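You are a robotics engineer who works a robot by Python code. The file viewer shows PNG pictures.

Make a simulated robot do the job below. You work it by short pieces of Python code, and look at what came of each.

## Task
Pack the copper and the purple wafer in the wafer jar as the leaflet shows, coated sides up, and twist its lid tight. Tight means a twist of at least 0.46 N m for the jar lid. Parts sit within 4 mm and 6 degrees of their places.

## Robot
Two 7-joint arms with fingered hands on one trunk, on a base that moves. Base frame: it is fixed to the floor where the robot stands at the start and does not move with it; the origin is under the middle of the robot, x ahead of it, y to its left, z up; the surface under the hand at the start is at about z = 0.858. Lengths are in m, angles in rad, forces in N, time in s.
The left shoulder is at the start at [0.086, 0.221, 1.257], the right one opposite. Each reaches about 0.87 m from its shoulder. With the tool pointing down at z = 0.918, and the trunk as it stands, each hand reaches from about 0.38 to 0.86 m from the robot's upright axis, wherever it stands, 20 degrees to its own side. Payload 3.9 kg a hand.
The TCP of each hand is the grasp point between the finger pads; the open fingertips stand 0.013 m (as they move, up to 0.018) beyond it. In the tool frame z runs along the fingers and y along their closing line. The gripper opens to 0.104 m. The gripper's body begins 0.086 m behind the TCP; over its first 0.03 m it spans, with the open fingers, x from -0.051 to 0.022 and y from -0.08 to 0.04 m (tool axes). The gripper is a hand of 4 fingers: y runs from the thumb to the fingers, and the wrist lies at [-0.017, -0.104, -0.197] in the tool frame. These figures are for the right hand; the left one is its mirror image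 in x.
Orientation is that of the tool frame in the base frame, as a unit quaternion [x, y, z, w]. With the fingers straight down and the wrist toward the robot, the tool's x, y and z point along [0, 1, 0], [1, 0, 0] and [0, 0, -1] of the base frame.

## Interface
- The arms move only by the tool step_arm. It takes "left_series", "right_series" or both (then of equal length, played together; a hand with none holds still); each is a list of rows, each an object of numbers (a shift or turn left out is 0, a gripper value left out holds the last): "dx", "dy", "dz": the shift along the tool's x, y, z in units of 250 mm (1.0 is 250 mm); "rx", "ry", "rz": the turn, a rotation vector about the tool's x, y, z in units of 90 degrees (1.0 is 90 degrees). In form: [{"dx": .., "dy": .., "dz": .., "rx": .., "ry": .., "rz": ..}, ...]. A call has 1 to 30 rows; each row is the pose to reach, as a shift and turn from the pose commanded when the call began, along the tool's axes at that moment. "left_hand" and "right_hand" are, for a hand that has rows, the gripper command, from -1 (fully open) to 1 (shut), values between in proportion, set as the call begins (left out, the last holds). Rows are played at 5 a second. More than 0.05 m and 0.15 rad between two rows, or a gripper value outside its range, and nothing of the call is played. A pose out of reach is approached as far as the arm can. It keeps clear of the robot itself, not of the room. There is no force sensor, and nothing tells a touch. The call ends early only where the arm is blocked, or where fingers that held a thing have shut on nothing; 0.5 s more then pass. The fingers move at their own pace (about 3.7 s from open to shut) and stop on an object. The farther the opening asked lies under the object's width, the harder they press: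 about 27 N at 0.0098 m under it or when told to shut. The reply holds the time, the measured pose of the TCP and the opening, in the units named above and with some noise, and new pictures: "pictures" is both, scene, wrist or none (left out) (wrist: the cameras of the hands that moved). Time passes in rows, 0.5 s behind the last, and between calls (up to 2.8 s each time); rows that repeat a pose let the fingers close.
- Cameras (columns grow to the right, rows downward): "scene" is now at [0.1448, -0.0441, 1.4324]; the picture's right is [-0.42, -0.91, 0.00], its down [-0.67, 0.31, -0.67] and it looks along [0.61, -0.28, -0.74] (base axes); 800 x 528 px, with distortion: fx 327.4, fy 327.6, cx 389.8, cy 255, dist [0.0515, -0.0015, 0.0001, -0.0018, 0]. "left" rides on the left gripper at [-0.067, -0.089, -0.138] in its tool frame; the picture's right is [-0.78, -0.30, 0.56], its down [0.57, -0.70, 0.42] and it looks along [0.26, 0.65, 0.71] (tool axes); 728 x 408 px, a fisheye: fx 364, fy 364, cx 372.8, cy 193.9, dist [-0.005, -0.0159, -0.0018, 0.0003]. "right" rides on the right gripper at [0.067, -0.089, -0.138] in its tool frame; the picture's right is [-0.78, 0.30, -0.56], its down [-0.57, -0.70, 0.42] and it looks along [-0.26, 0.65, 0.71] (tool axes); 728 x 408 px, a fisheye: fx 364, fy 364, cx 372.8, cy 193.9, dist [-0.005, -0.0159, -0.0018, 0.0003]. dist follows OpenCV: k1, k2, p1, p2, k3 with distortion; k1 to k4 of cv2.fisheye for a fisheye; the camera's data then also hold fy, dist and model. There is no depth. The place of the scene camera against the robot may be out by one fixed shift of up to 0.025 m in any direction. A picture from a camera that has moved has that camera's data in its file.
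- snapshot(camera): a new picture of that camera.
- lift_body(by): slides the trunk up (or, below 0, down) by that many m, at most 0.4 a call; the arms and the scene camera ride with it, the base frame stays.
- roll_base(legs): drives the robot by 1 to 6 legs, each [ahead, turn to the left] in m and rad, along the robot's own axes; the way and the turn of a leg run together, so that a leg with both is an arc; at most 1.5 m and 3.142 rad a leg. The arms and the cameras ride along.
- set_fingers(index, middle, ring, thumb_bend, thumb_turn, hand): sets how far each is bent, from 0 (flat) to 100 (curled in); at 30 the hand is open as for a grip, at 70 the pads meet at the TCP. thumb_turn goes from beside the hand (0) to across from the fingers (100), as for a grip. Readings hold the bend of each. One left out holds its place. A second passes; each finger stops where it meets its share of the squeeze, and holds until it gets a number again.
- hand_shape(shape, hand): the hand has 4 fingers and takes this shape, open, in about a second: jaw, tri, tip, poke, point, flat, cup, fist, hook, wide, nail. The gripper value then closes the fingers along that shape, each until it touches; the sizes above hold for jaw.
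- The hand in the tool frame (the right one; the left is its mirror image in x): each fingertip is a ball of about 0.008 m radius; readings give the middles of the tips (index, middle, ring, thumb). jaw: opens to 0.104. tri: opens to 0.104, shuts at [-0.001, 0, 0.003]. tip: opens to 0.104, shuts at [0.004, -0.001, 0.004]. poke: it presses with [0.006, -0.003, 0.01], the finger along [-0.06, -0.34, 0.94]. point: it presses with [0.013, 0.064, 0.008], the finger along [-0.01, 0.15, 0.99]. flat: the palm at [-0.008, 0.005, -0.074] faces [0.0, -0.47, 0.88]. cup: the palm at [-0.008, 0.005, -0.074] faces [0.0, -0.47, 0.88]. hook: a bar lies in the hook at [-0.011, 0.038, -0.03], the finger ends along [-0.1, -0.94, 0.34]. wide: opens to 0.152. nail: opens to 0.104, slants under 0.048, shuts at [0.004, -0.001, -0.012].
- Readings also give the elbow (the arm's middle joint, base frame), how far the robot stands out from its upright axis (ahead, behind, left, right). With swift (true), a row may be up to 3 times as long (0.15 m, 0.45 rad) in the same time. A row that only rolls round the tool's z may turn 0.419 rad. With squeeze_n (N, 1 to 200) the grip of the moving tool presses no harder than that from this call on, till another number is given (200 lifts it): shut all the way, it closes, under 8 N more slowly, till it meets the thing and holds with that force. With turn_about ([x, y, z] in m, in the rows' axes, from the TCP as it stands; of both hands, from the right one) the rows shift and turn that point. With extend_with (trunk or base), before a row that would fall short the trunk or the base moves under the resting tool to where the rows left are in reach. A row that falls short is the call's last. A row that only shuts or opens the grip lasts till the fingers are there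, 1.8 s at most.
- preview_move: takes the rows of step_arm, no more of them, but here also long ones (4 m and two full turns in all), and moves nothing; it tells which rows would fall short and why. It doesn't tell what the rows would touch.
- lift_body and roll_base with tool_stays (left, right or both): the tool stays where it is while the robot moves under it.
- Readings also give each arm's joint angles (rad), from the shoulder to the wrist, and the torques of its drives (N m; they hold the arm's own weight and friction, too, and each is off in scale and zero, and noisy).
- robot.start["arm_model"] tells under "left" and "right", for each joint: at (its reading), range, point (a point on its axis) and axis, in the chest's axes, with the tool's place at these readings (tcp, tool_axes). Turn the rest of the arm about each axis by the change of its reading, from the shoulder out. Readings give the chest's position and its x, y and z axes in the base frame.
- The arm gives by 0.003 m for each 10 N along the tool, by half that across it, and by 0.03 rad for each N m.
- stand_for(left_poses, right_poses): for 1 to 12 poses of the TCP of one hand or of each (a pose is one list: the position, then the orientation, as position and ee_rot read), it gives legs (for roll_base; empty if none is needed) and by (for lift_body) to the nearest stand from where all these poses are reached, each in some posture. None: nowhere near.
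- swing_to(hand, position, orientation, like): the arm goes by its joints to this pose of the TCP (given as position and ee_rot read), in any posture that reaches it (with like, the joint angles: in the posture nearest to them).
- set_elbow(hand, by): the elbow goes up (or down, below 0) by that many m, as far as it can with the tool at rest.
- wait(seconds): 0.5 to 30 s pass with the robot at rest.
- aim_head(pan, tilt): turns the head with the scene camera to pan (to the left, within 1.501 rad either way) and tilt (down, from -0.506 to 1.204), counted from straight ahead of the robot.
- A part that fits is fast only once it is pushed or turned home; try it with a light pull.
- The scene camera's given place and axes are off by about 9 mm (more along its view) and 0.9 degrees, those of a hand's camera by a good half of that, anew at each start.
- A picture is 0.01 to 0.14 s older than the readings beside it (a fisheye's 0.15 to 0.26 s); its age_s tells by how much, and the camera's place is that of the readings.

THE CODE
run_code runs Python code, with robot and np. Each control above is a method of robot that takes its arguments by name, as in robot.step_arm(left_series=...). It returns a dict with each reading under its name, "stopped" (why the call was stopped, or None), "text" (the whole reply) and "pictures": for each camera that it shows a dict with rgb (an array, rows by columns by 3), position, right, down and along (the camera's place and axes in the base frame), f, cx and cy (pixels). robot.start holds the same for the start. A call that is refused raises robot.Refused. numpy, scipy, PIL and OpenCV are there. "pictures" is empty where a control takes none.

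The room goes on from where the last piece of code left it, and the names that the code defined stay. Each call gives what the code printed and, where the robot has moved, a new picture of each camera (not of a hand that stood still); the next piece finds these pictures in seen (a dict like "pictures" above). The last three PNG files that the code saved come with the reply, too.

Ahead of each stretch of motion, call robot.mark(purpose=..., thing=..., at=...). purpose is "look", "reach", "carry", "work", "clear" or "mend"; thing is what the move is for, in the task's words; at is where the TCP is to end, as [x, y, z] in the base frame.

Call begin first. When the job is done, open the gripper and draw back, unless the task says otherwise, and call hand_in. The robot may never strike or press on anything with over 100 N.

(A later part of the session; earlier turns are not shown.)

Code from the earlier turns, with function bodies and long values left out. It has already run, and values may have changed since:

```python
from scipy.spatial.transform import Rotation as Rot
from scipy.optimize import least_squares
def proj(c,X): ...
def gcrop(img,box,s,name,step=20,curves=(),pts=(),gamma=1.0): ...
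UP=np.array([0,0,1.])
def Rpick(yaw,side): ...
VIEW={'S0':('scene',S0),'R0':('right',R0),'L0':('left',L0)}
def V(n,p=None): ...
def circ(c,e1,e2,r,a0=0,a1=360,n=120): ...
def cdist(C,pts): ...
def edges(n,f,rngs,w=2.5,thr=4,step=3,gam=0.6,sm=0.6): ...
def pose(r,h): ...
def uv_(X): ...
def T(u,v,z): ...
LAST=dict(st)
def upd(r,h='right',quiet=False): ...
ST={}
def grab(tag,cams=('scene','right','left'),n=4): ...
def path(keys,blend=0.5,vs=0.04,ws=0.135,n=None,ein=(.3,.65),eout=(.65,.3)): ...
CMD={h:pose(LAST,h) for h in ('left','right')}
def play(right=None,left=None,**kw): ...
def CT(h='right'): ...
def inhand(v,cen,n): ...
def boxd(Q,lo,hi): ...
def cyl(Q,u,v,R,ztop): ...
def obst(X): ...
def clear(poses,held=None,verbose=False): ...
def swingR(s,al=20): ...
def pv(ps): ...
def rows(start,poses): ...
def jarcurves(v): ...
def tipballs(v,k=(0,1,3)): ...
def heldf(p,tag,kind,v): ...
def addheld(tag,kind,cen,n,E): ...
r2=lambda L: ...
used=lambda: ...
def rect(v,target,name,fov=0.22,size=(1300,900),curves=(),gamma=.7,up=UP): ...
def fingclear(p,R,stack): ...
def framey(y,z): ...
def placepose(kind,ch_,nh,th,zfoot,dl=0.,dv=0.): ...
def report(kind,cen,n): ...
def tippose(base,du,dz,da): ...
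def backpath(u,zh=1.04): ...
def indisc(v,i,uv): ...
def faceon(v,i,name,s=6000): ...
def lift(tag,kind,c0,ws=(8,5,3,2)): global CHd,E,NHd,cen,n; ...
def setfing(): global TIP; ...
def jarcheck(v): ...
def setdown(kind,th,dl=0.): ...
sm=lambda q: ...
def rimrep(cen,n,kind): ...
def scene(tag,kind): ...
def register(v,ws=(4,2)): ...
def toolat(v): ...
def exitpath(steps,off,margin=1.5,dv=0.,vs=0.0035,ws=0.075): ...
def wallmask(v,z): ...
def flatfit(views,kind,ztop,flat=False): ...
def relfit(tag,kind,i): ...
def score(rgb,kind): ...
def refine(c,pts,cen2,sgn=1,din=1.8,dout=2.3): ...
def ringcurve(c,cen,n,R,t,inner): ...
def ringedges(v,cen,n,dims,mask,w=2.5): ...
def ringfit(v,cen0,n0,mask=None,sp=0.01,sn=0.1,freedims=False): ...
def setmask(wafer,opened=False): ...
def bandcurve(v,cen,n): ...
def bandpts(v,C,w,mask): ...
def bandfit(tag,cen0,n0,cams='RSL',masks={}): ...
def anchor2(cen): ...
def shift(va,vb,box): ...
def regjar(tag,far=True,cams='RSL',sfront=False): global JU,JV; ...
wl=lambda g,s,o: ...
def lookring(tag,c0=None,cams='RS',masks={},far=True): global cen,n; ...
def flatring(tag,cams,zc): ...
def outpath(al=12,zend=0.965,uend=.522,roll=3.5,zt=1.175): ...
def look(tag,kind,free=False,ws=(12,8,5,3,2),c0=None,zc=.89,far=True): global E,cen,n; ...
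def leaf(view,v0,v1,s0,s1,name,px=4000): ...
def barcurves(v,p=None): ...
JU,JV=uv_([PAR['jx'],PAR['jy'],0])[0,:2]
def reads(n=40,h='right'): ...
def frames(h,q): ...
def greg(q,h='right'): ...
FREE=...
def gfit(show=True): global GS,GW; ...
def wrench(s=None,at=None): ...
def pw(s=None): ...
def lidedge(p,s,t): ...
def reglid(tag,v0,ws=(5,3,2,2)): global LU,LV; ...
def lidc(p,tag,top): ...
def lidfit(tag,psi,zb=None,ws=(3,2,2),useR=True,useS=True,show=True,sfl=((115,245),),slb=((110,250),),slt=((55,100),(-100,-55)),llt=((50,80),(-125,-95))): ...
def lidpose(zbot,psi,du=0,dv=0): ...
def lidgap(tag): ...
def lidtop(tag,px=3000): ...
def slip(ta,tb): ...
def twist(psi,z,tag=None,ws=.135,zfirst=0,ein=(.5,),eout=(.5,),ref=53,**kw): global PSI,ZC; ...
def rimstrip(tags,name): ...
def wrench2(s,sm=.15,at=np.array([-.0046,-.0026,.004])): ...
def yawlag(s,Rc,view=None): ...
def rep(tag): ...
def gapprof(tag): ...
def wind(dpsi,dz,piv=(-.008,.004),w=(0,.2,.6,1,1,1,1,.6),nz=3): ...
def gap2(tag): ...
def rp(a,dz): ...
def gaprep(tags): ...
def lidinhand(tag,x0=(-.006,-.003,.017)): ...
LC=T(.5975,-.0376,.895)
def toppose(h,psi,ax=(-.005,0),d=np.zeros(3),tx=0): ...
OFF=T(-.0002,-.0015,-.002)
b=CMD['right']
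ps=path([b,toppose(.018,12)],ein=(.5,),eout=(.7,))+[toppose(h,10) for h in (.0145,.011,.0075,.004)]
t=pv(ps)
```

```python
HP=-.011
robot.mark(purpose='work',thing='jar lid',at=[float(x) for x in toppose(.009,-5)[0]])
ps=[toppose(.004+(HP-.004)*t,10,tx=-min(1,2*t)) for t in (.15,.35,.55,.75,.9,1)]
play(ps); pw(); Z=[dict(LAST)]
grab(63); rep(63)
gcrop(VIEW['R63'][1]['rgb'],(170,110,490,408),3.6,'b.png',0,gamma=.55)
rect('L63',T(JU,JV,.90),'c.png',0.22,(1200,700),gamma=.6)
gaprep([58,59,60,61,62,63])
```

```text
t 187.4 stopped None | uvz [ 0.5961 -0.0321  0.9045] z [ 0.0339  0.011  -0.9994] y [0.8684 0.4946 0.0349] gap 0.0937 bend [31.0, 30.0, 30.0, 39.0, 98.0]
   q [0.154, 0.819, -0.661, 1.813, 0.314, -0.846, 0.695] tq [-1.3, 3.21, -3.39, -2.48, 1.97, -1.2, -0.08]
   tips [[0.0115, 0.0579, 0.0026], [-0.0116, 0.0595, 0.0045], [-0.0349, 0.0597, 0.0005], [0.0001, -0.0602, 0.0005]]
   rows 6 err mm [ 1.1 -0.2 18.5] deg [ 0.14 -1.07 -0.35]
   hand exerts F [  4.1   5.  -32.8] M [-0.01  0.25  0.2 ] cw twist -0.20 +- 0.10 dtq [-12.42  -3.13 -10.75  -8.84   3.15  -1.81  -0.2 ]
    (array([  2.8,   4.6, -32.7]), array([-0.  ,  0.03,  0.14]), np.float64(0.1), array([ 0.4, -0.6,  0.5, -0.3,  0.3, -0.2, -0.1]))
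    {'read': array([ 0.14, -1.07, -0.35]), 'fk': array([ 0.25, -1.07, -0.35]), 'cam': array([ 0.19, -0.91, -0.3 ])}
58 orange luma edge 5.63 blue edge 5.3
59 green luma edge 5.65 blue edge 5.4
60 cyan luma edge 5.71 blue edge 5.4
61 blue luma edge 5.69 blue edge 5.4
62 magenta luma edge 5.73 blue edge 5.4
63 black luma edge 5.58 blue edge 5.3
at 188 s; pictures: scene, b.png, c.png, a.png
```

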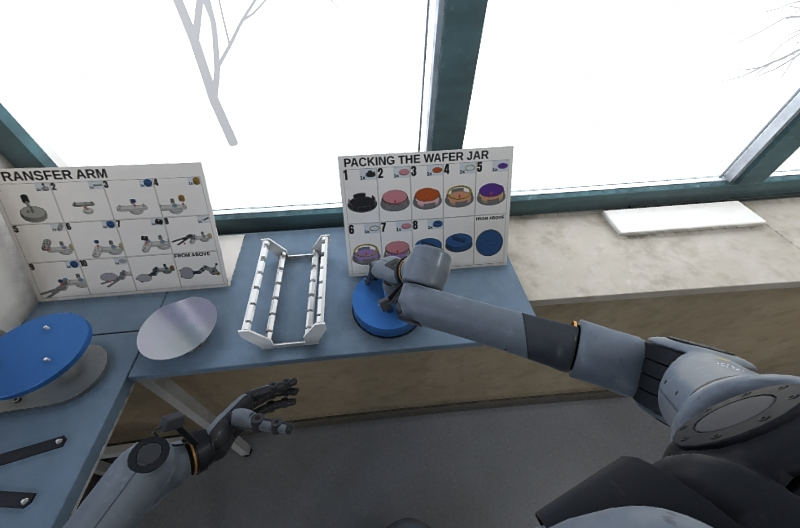

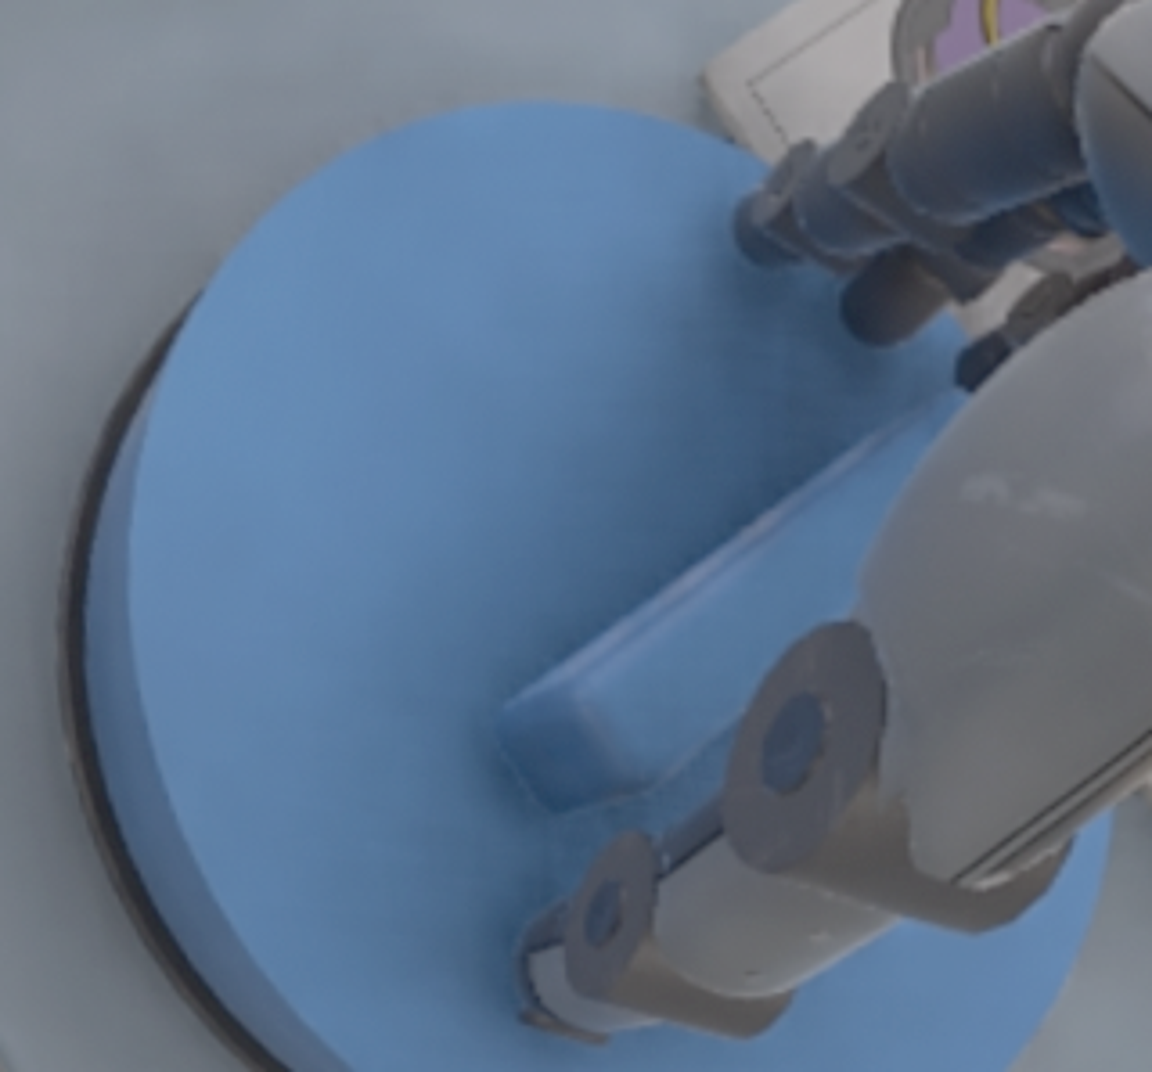

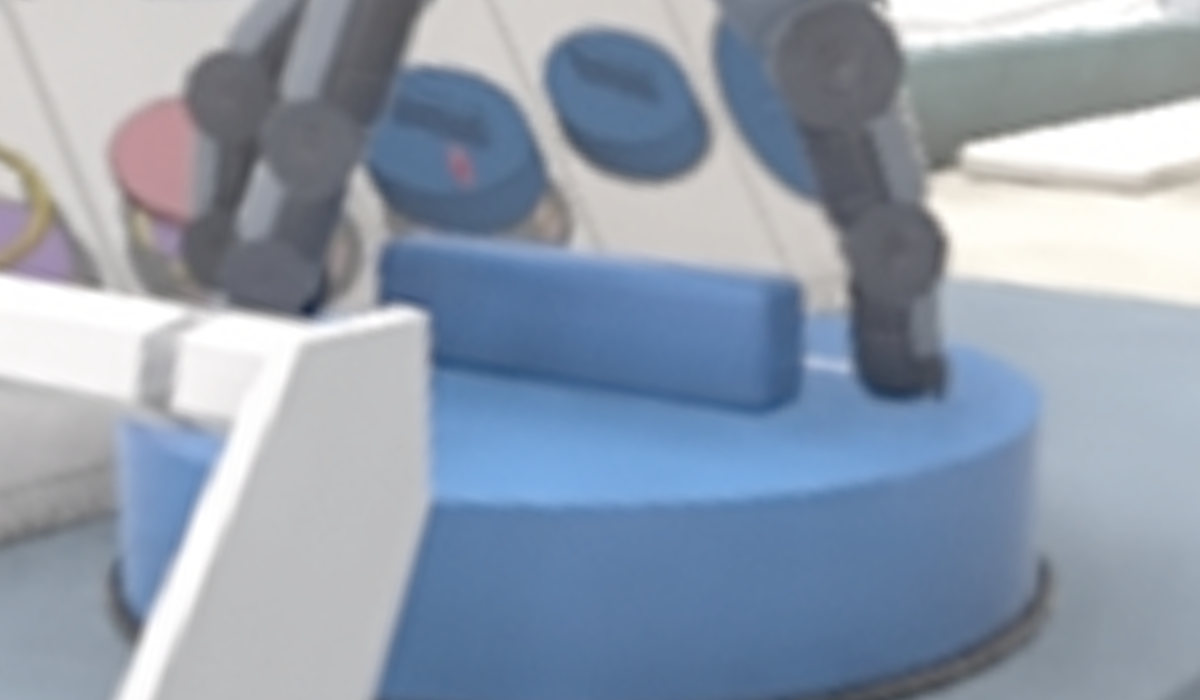

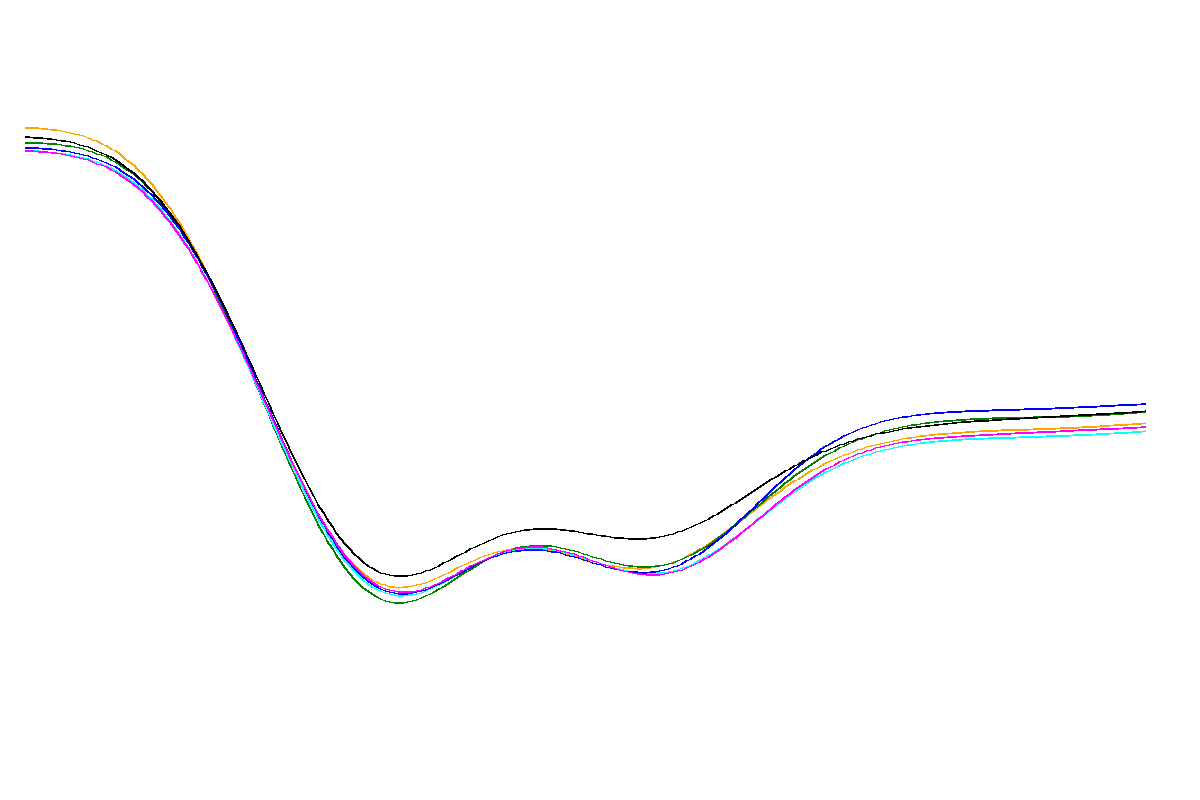

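```python
def stroke(psi,h,d,w=(.35,.75,1)):
    global TS
    a=np.array([psi,h,*d]); ps=[]
    for t in w:
        x=TS+(a-TS)*t; ps.append(toppose(x[1],x[0],d=T(x[2],x[3],0),tx=-1))
    r=play(ps); TS=a; F,M=pw(); Z.append(dict(LAST)); print('    ',wrench2(LAST,.25,np.array([-.005,0,.009]))[:3],yawlag(LAST,ps[-1][1])); return F,M,r
TS=np.array([10,HP,0,0])
F,M,r=stroke(6,-.014,(-.001,-.001))
if -M[2]<.75 and not r['stopped'] and F[2]>-48: F,M,r=stroke(2.5,-.014,(-.001,-.001))
grab(64); rep(64)
gcrop(VIEW['R64'][1]['rgb'],(170,110,490,408),3.6,'b.png',0,gamma=.55)
rect('L64',T(JU,JV,.90),'c.png',0.22,(1200,700),gamma=.6)
gaprep([58,61,63,64])
```

```text
t 191.5 stopped None | uvz [ 0.5954 -0.0317  0.9044] z [ 0.033   0.002  -0.9995] y [0.8901 0.4548 0.0304] gap 0.0929 bend [31.0, 30.0, 30.0, 40.0, 99.0]
   q [0.147, 0.791, -0.653, 1.812, 0.265, -0.885, 0.737] tq [-4.88, 3.78, -4.37, -4.56, 2.47, -1.62, 0.32]
   tips [[0.0115, 0.0579, 0.0026], [-0.0111, 0.062, 0.004], [-0.0349, 0.0597, 0.0005], [-0.0026, -0.0593, 0.0005]]
   rows 3 err mm [ 1.1  1.  21.4] deg [-0.35 -1.    1.05]
   hand exerts F [  0.9   1.  -37.3] M [ 0.77 -0.63 -0.26] cw twist 0.26 +- 0.10 dtq [-15.95  -2.28 -11.54 -11.08   3.68  -2.2    0.2 ]
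     (array([  3.2,   3.3, -37.5]), array([ 0.24, -0.13, -0.33]), np.float64(0.13)) {'read': array([-0.35, -1.  ,  1.05]), 'fk': array([-0.27, -1.12,  1.07])}
t 192.7 stopped None | uvz [ 0.5976 -0.0299  0.904 ] z [ 0.0317  0.0084 -0.9995] y [0.9098 0.4139 0.0323] gap 0.0934 bend [31.0, 29.0, 30.0, 40.0, 98.0]
   q [0.14, 0.766, -0.639, 1.808, 0.234, -0.909, 0.775] tq [-5.87, 2.48, -5.31, -4.9, 2.91, -2.09, 0.64]
   tips [[0.0115, 0.0579, 0.0026], [-0.0112, 0.0623, 0.0032], [-0.0349, 0.0597, 0.0005], [-0.0015, -0.0603, 0.0003]]
   rows 3 err mm [ 3.   2.6 21. ] deg [ 0.05 -0.91  1.96]
   hand exerts F [ -0.1   3.5 -38.6] M [ 0.2  -0.49 -0.92] cw twist 0.92 +- 0.10 dtq [-16.92  -3.39 -12.31 -11.55   4.14  -2.66   0.52]
     (array([  1. ,   4.5, -38.6]), array([-0.03, -0.13, -0.87]), np.float64(0.13)) {'read': array([ 0.05, -0.91,  1.96]), 'fk': array([ 0.21, -0.93,  1.87])}
    (array([  0.9,   4.4, -38.6]), array([-0.02, -0.05, -0.85]), np.float64(0.1), array([-0.7, -0.7,  0.3, -0.1, -0.8, -0. , -0. ]))
    {'read': array([ 0.05, -0.91,  1.96]), 'fk': array([ 0.21, -0.93,  1.87]), 'cam': array([ 0.12, -0.73,  1.96])}
58 cyan luma edge 5.63 blue edge 5.3
61 blue luma edge 5.69 blue edge 5.4
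63 magenta luma edge 5.58 blue edge 5.3
64 black luma edge 5.57 blue edge 5.2
at 194 s; pictures: scene, right, b.png, c.png, a.png
```

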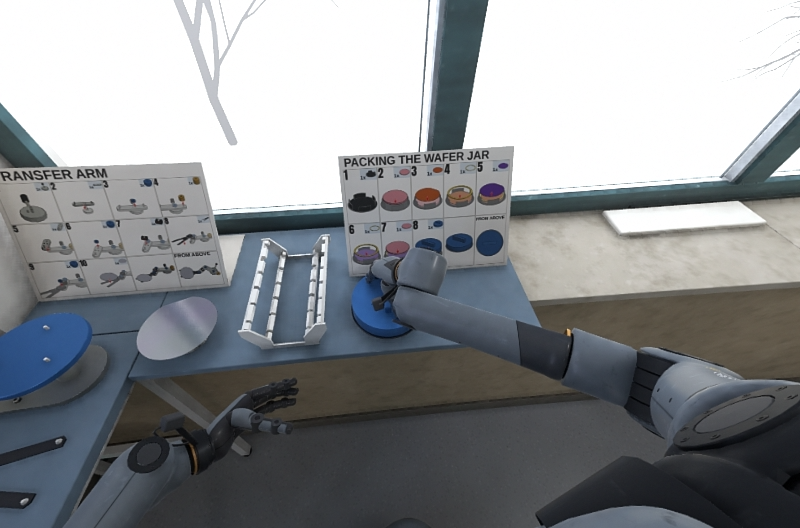

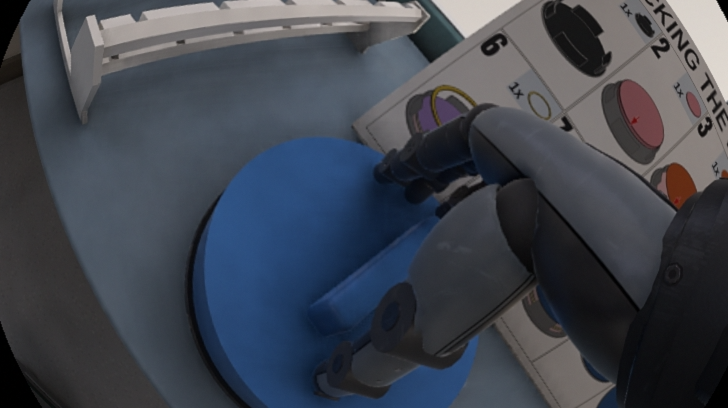

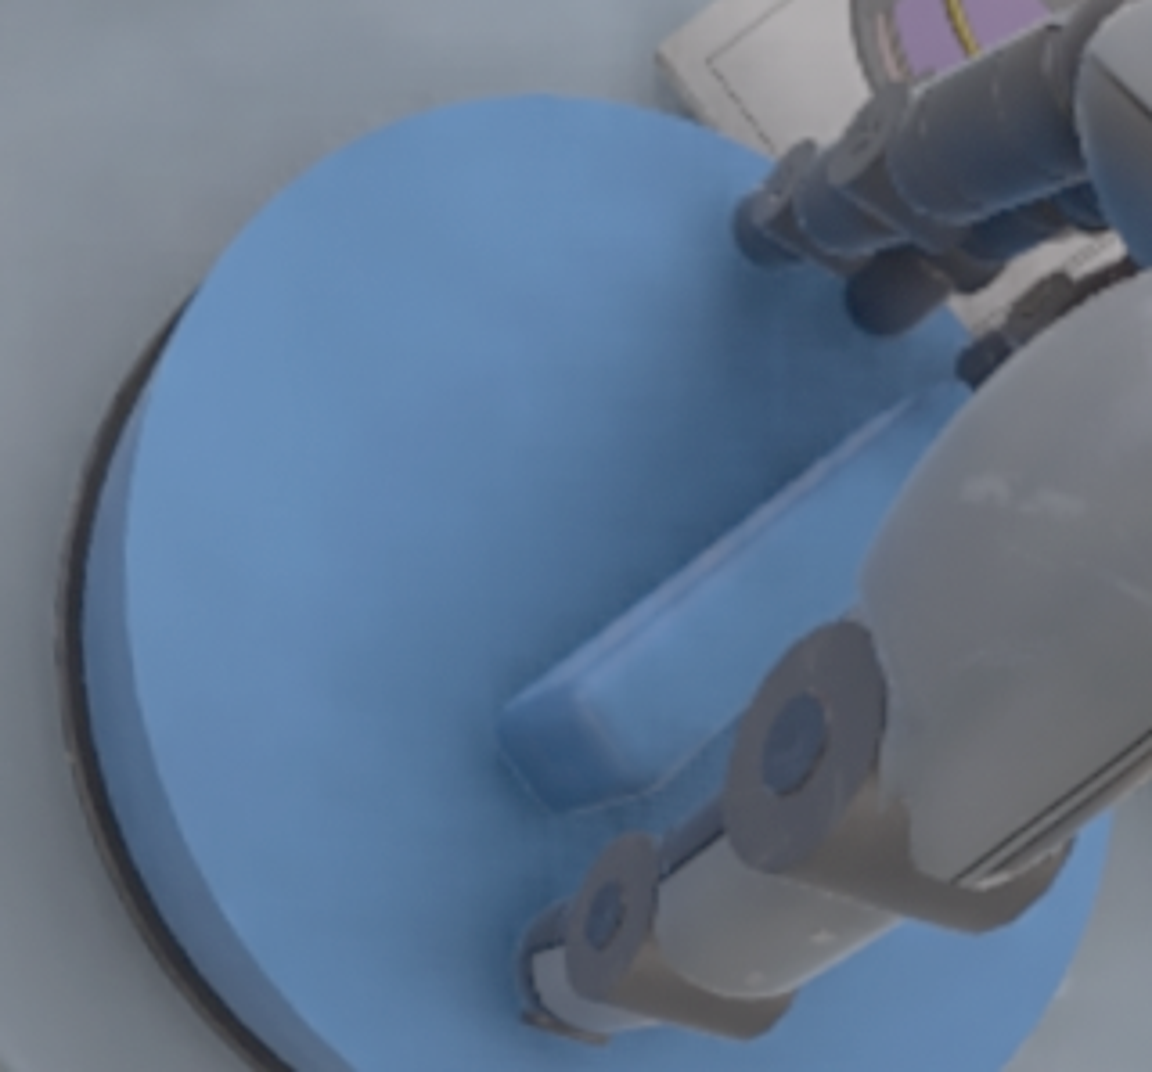

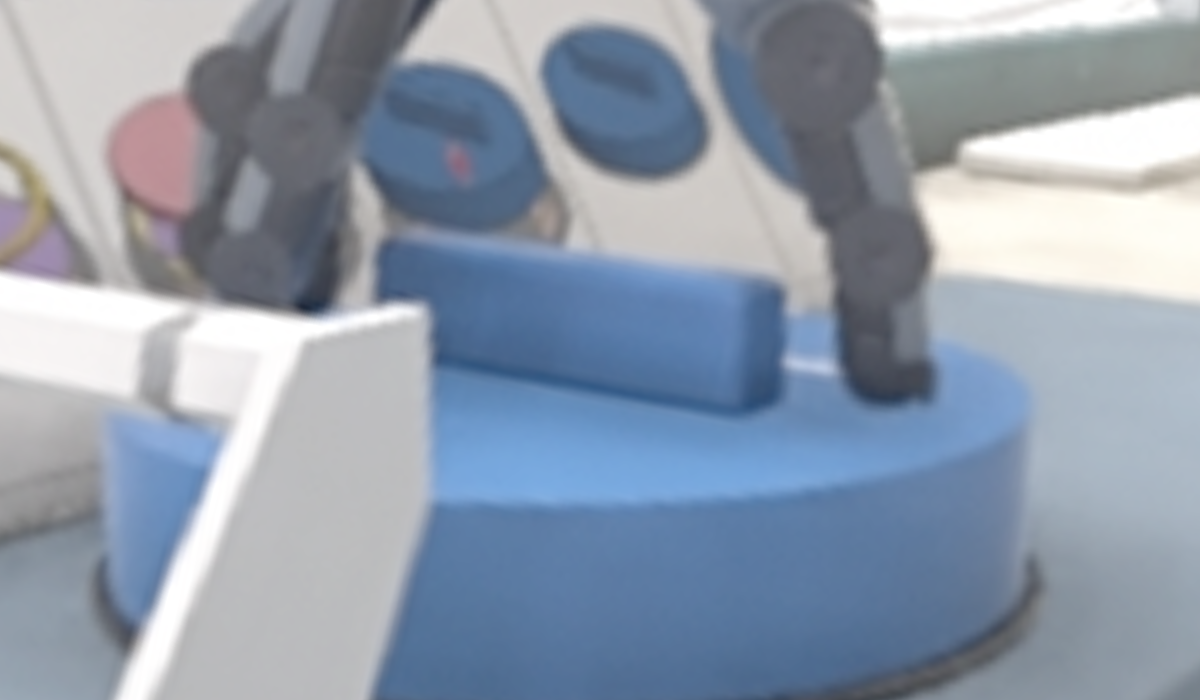

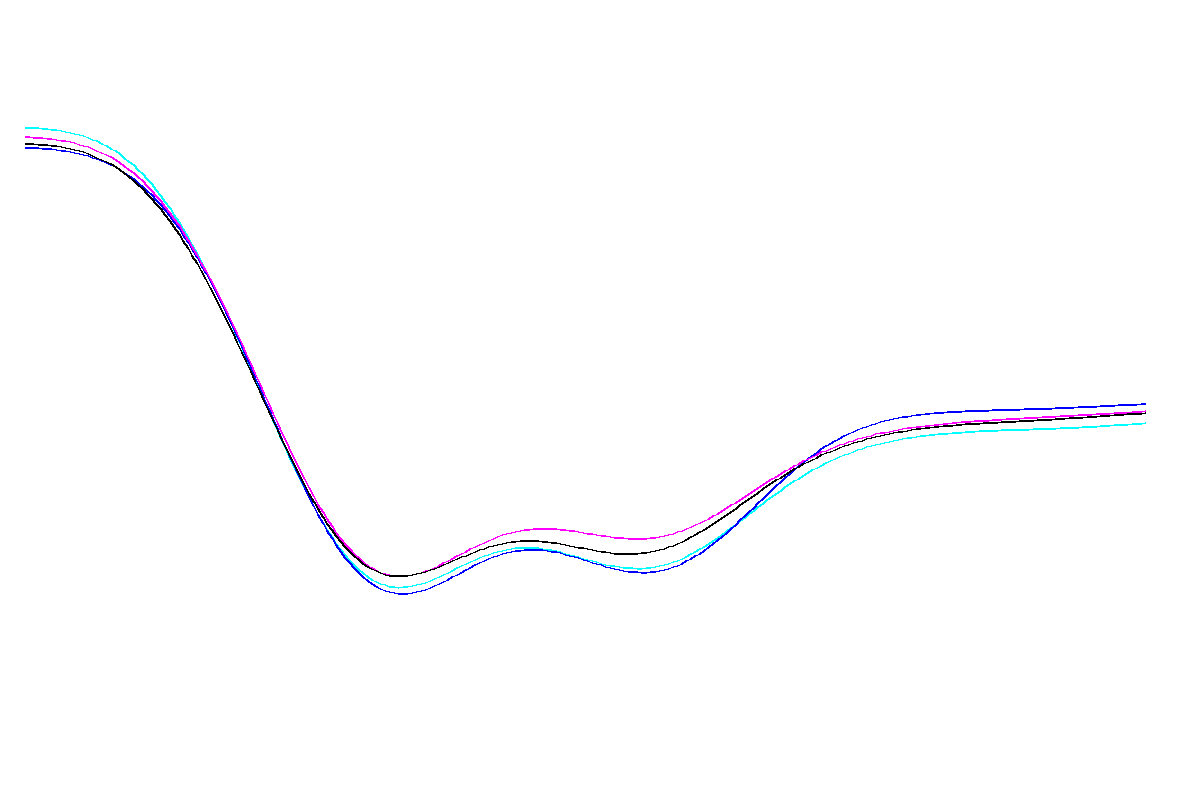

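```python
ps=[toppose(h,psi,d=T(d,d,0),tx=-1) for h,psi,d in ((-.012,3.2,-.0005),(-.007,3.9,.0005),(-.001,4.3,.001),(.005,4.5,.0015),(.012,4.5,.0015),(.022,4.5,.0015))]
e=(T(.45,-.14,1.03),Rpick(0,0))
ps+=path([ps[-1],toppose(.085,4.5),e],blend=.6,vs=.03,ein=(.55,.8),eout=(.65,.3))
t=pv(ps); print(t,len(ps)); assert 'every row' in t; clear(ps[6:])
for p,R in ps[5:11]: print((uv_(p-LC)[0]*1000).round())
robot.mark(purpose='clear',thing='jar lid',at=[float(x) for x in e[0]])
play(ps); pw(); grab(65,n=8)
gaprep([53,55,61,64,65])
rect('L65',T(.6,-.036,.885),'c.png',0.26,(1200,700),gamma=.6)
rect('S65',T(.62,-.03,.885),'b.png',0.75,(1300,850),gamma=.7)
```

```text
every row is in reach 16
clearance mm,row {'rack': (102, 0), 'table': (56, 0), 'discs': (950, 0), 'leaflet': (89, 0), 'jar': (24, 0), 'lid': (99, 0), 'left': (188, 0)} rows 10
[-1.  7. 24.]
[-1.  7. 40.]
[-2.  6. 63.]
[-13.  -2.  88.]
[-35. -19.  98.]
[-58. -36. 105.]
t 199.3 stopped None | uvz [ 0.4701 -0.1264  1.0207] z [-0.0008 -0.0018 -1.    ] y [ 0.9358  0.3526 -0.0014] gap 0.1017 bend [31.0, 30.0, 30.0, 31.0, 97.0]
   q [-0.463, 0.852, -0.176, 2.51, 0.288, -1.189, 0.66] tq [3.18, 5.8, 5.35, 7.34, -1.32, 0.56, 0.16]
   tips [[0.0115, 0.0579, 0.0026], [-0.0113, 0.0601, 0.0045], [-0.0349, 0.0597, 0.0005], [0.0016, -0.0599, 0.0015]]
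   rows 16 err mm [20.1 13.6 -9.3] deg [-0.1   0.05  0.65]
   hand exerts F [-2.7 -0.4 -0.4] M [ 0.06 -0.58 -0.17] cw twist 0.17 +- 0.12 dtq [-0.52 -0.08 -0.27  0.24 -0.08 -0.05  0.04]
53 green luma edge 6.97 blue edge 6.95
55 cyan luma edge 5.93 blue edge 5.7
61 blue luma edge 5.69 blue edge 5.4
64 magenta luma edge 5.57 blue edge 5.2
65 black luma edge 5.72 blue edge 5.4
at 199 s; pictures: scene, right, left, a.png, c.png, b.png
```

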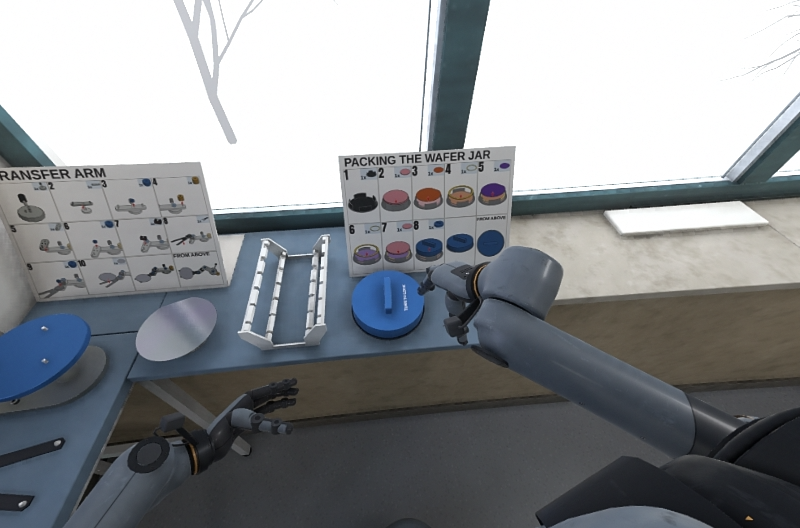

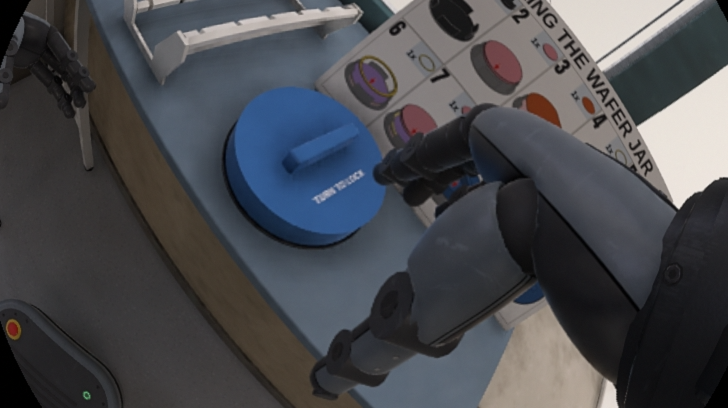

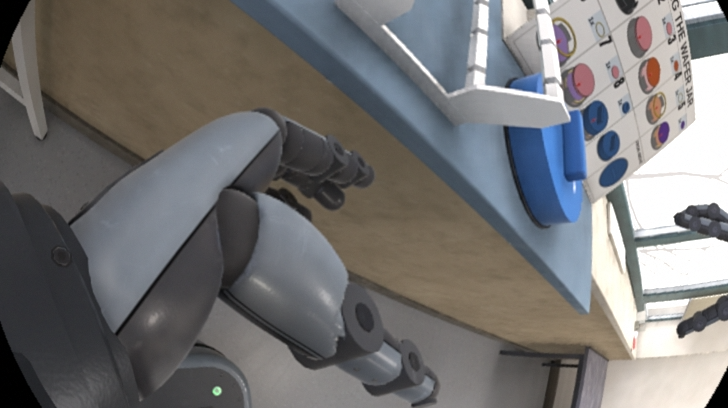

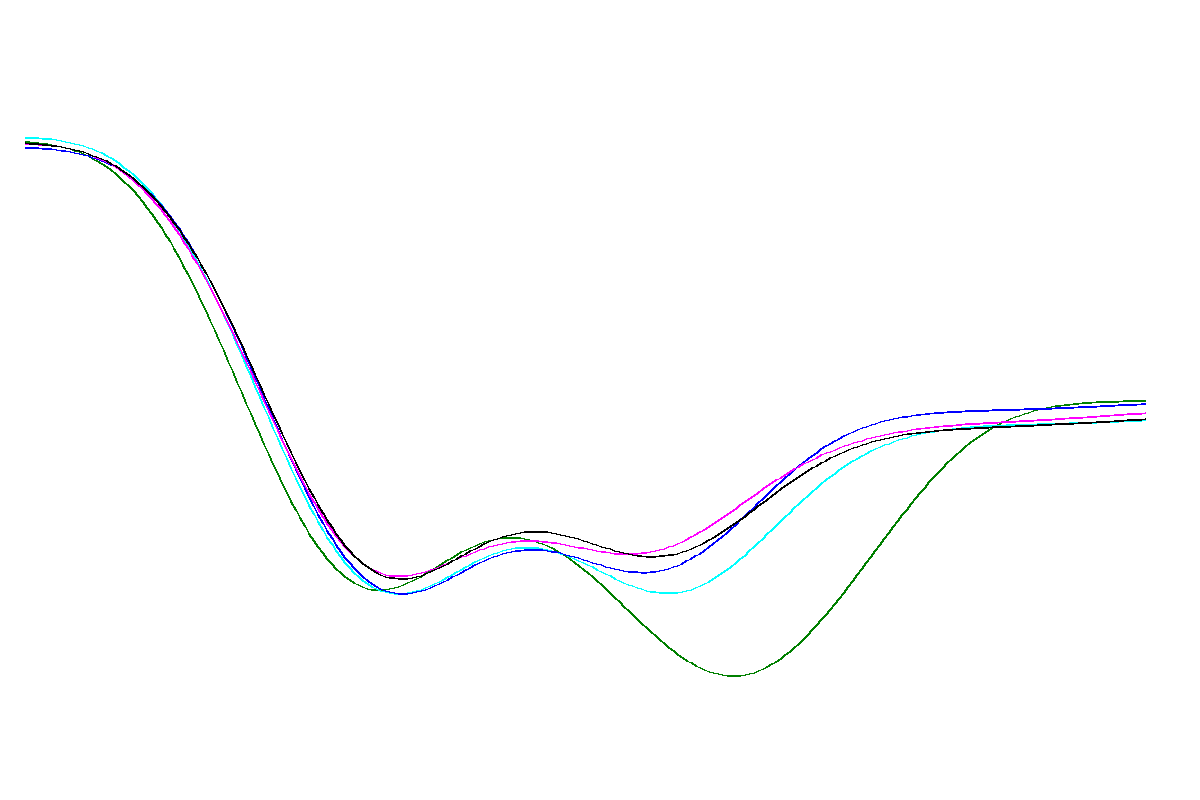

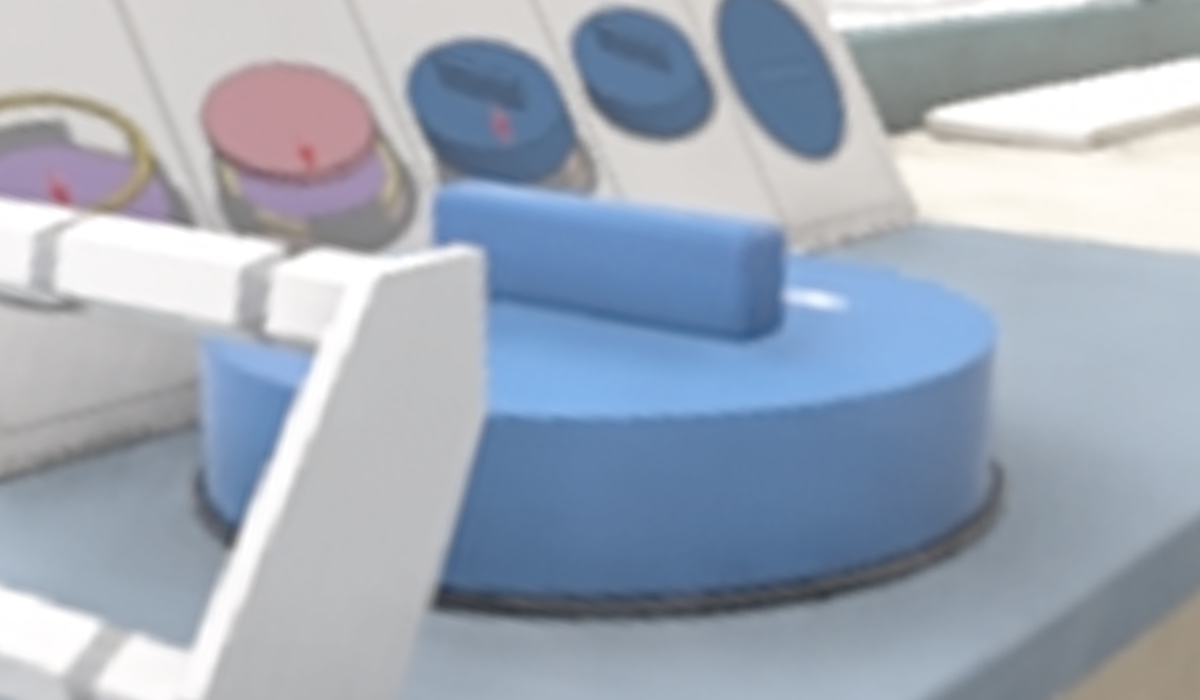

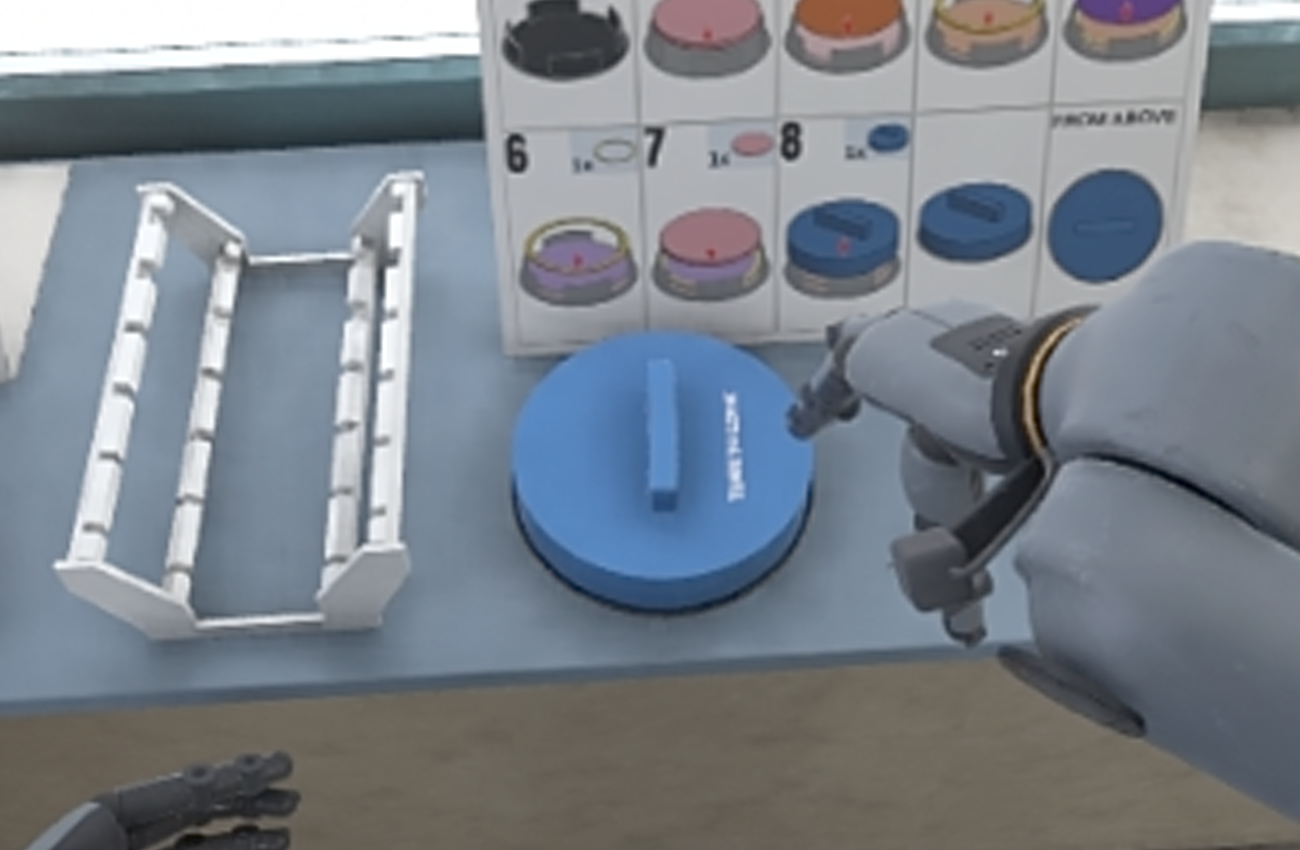

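Request:
hand_in()

```text
Handed in.
```

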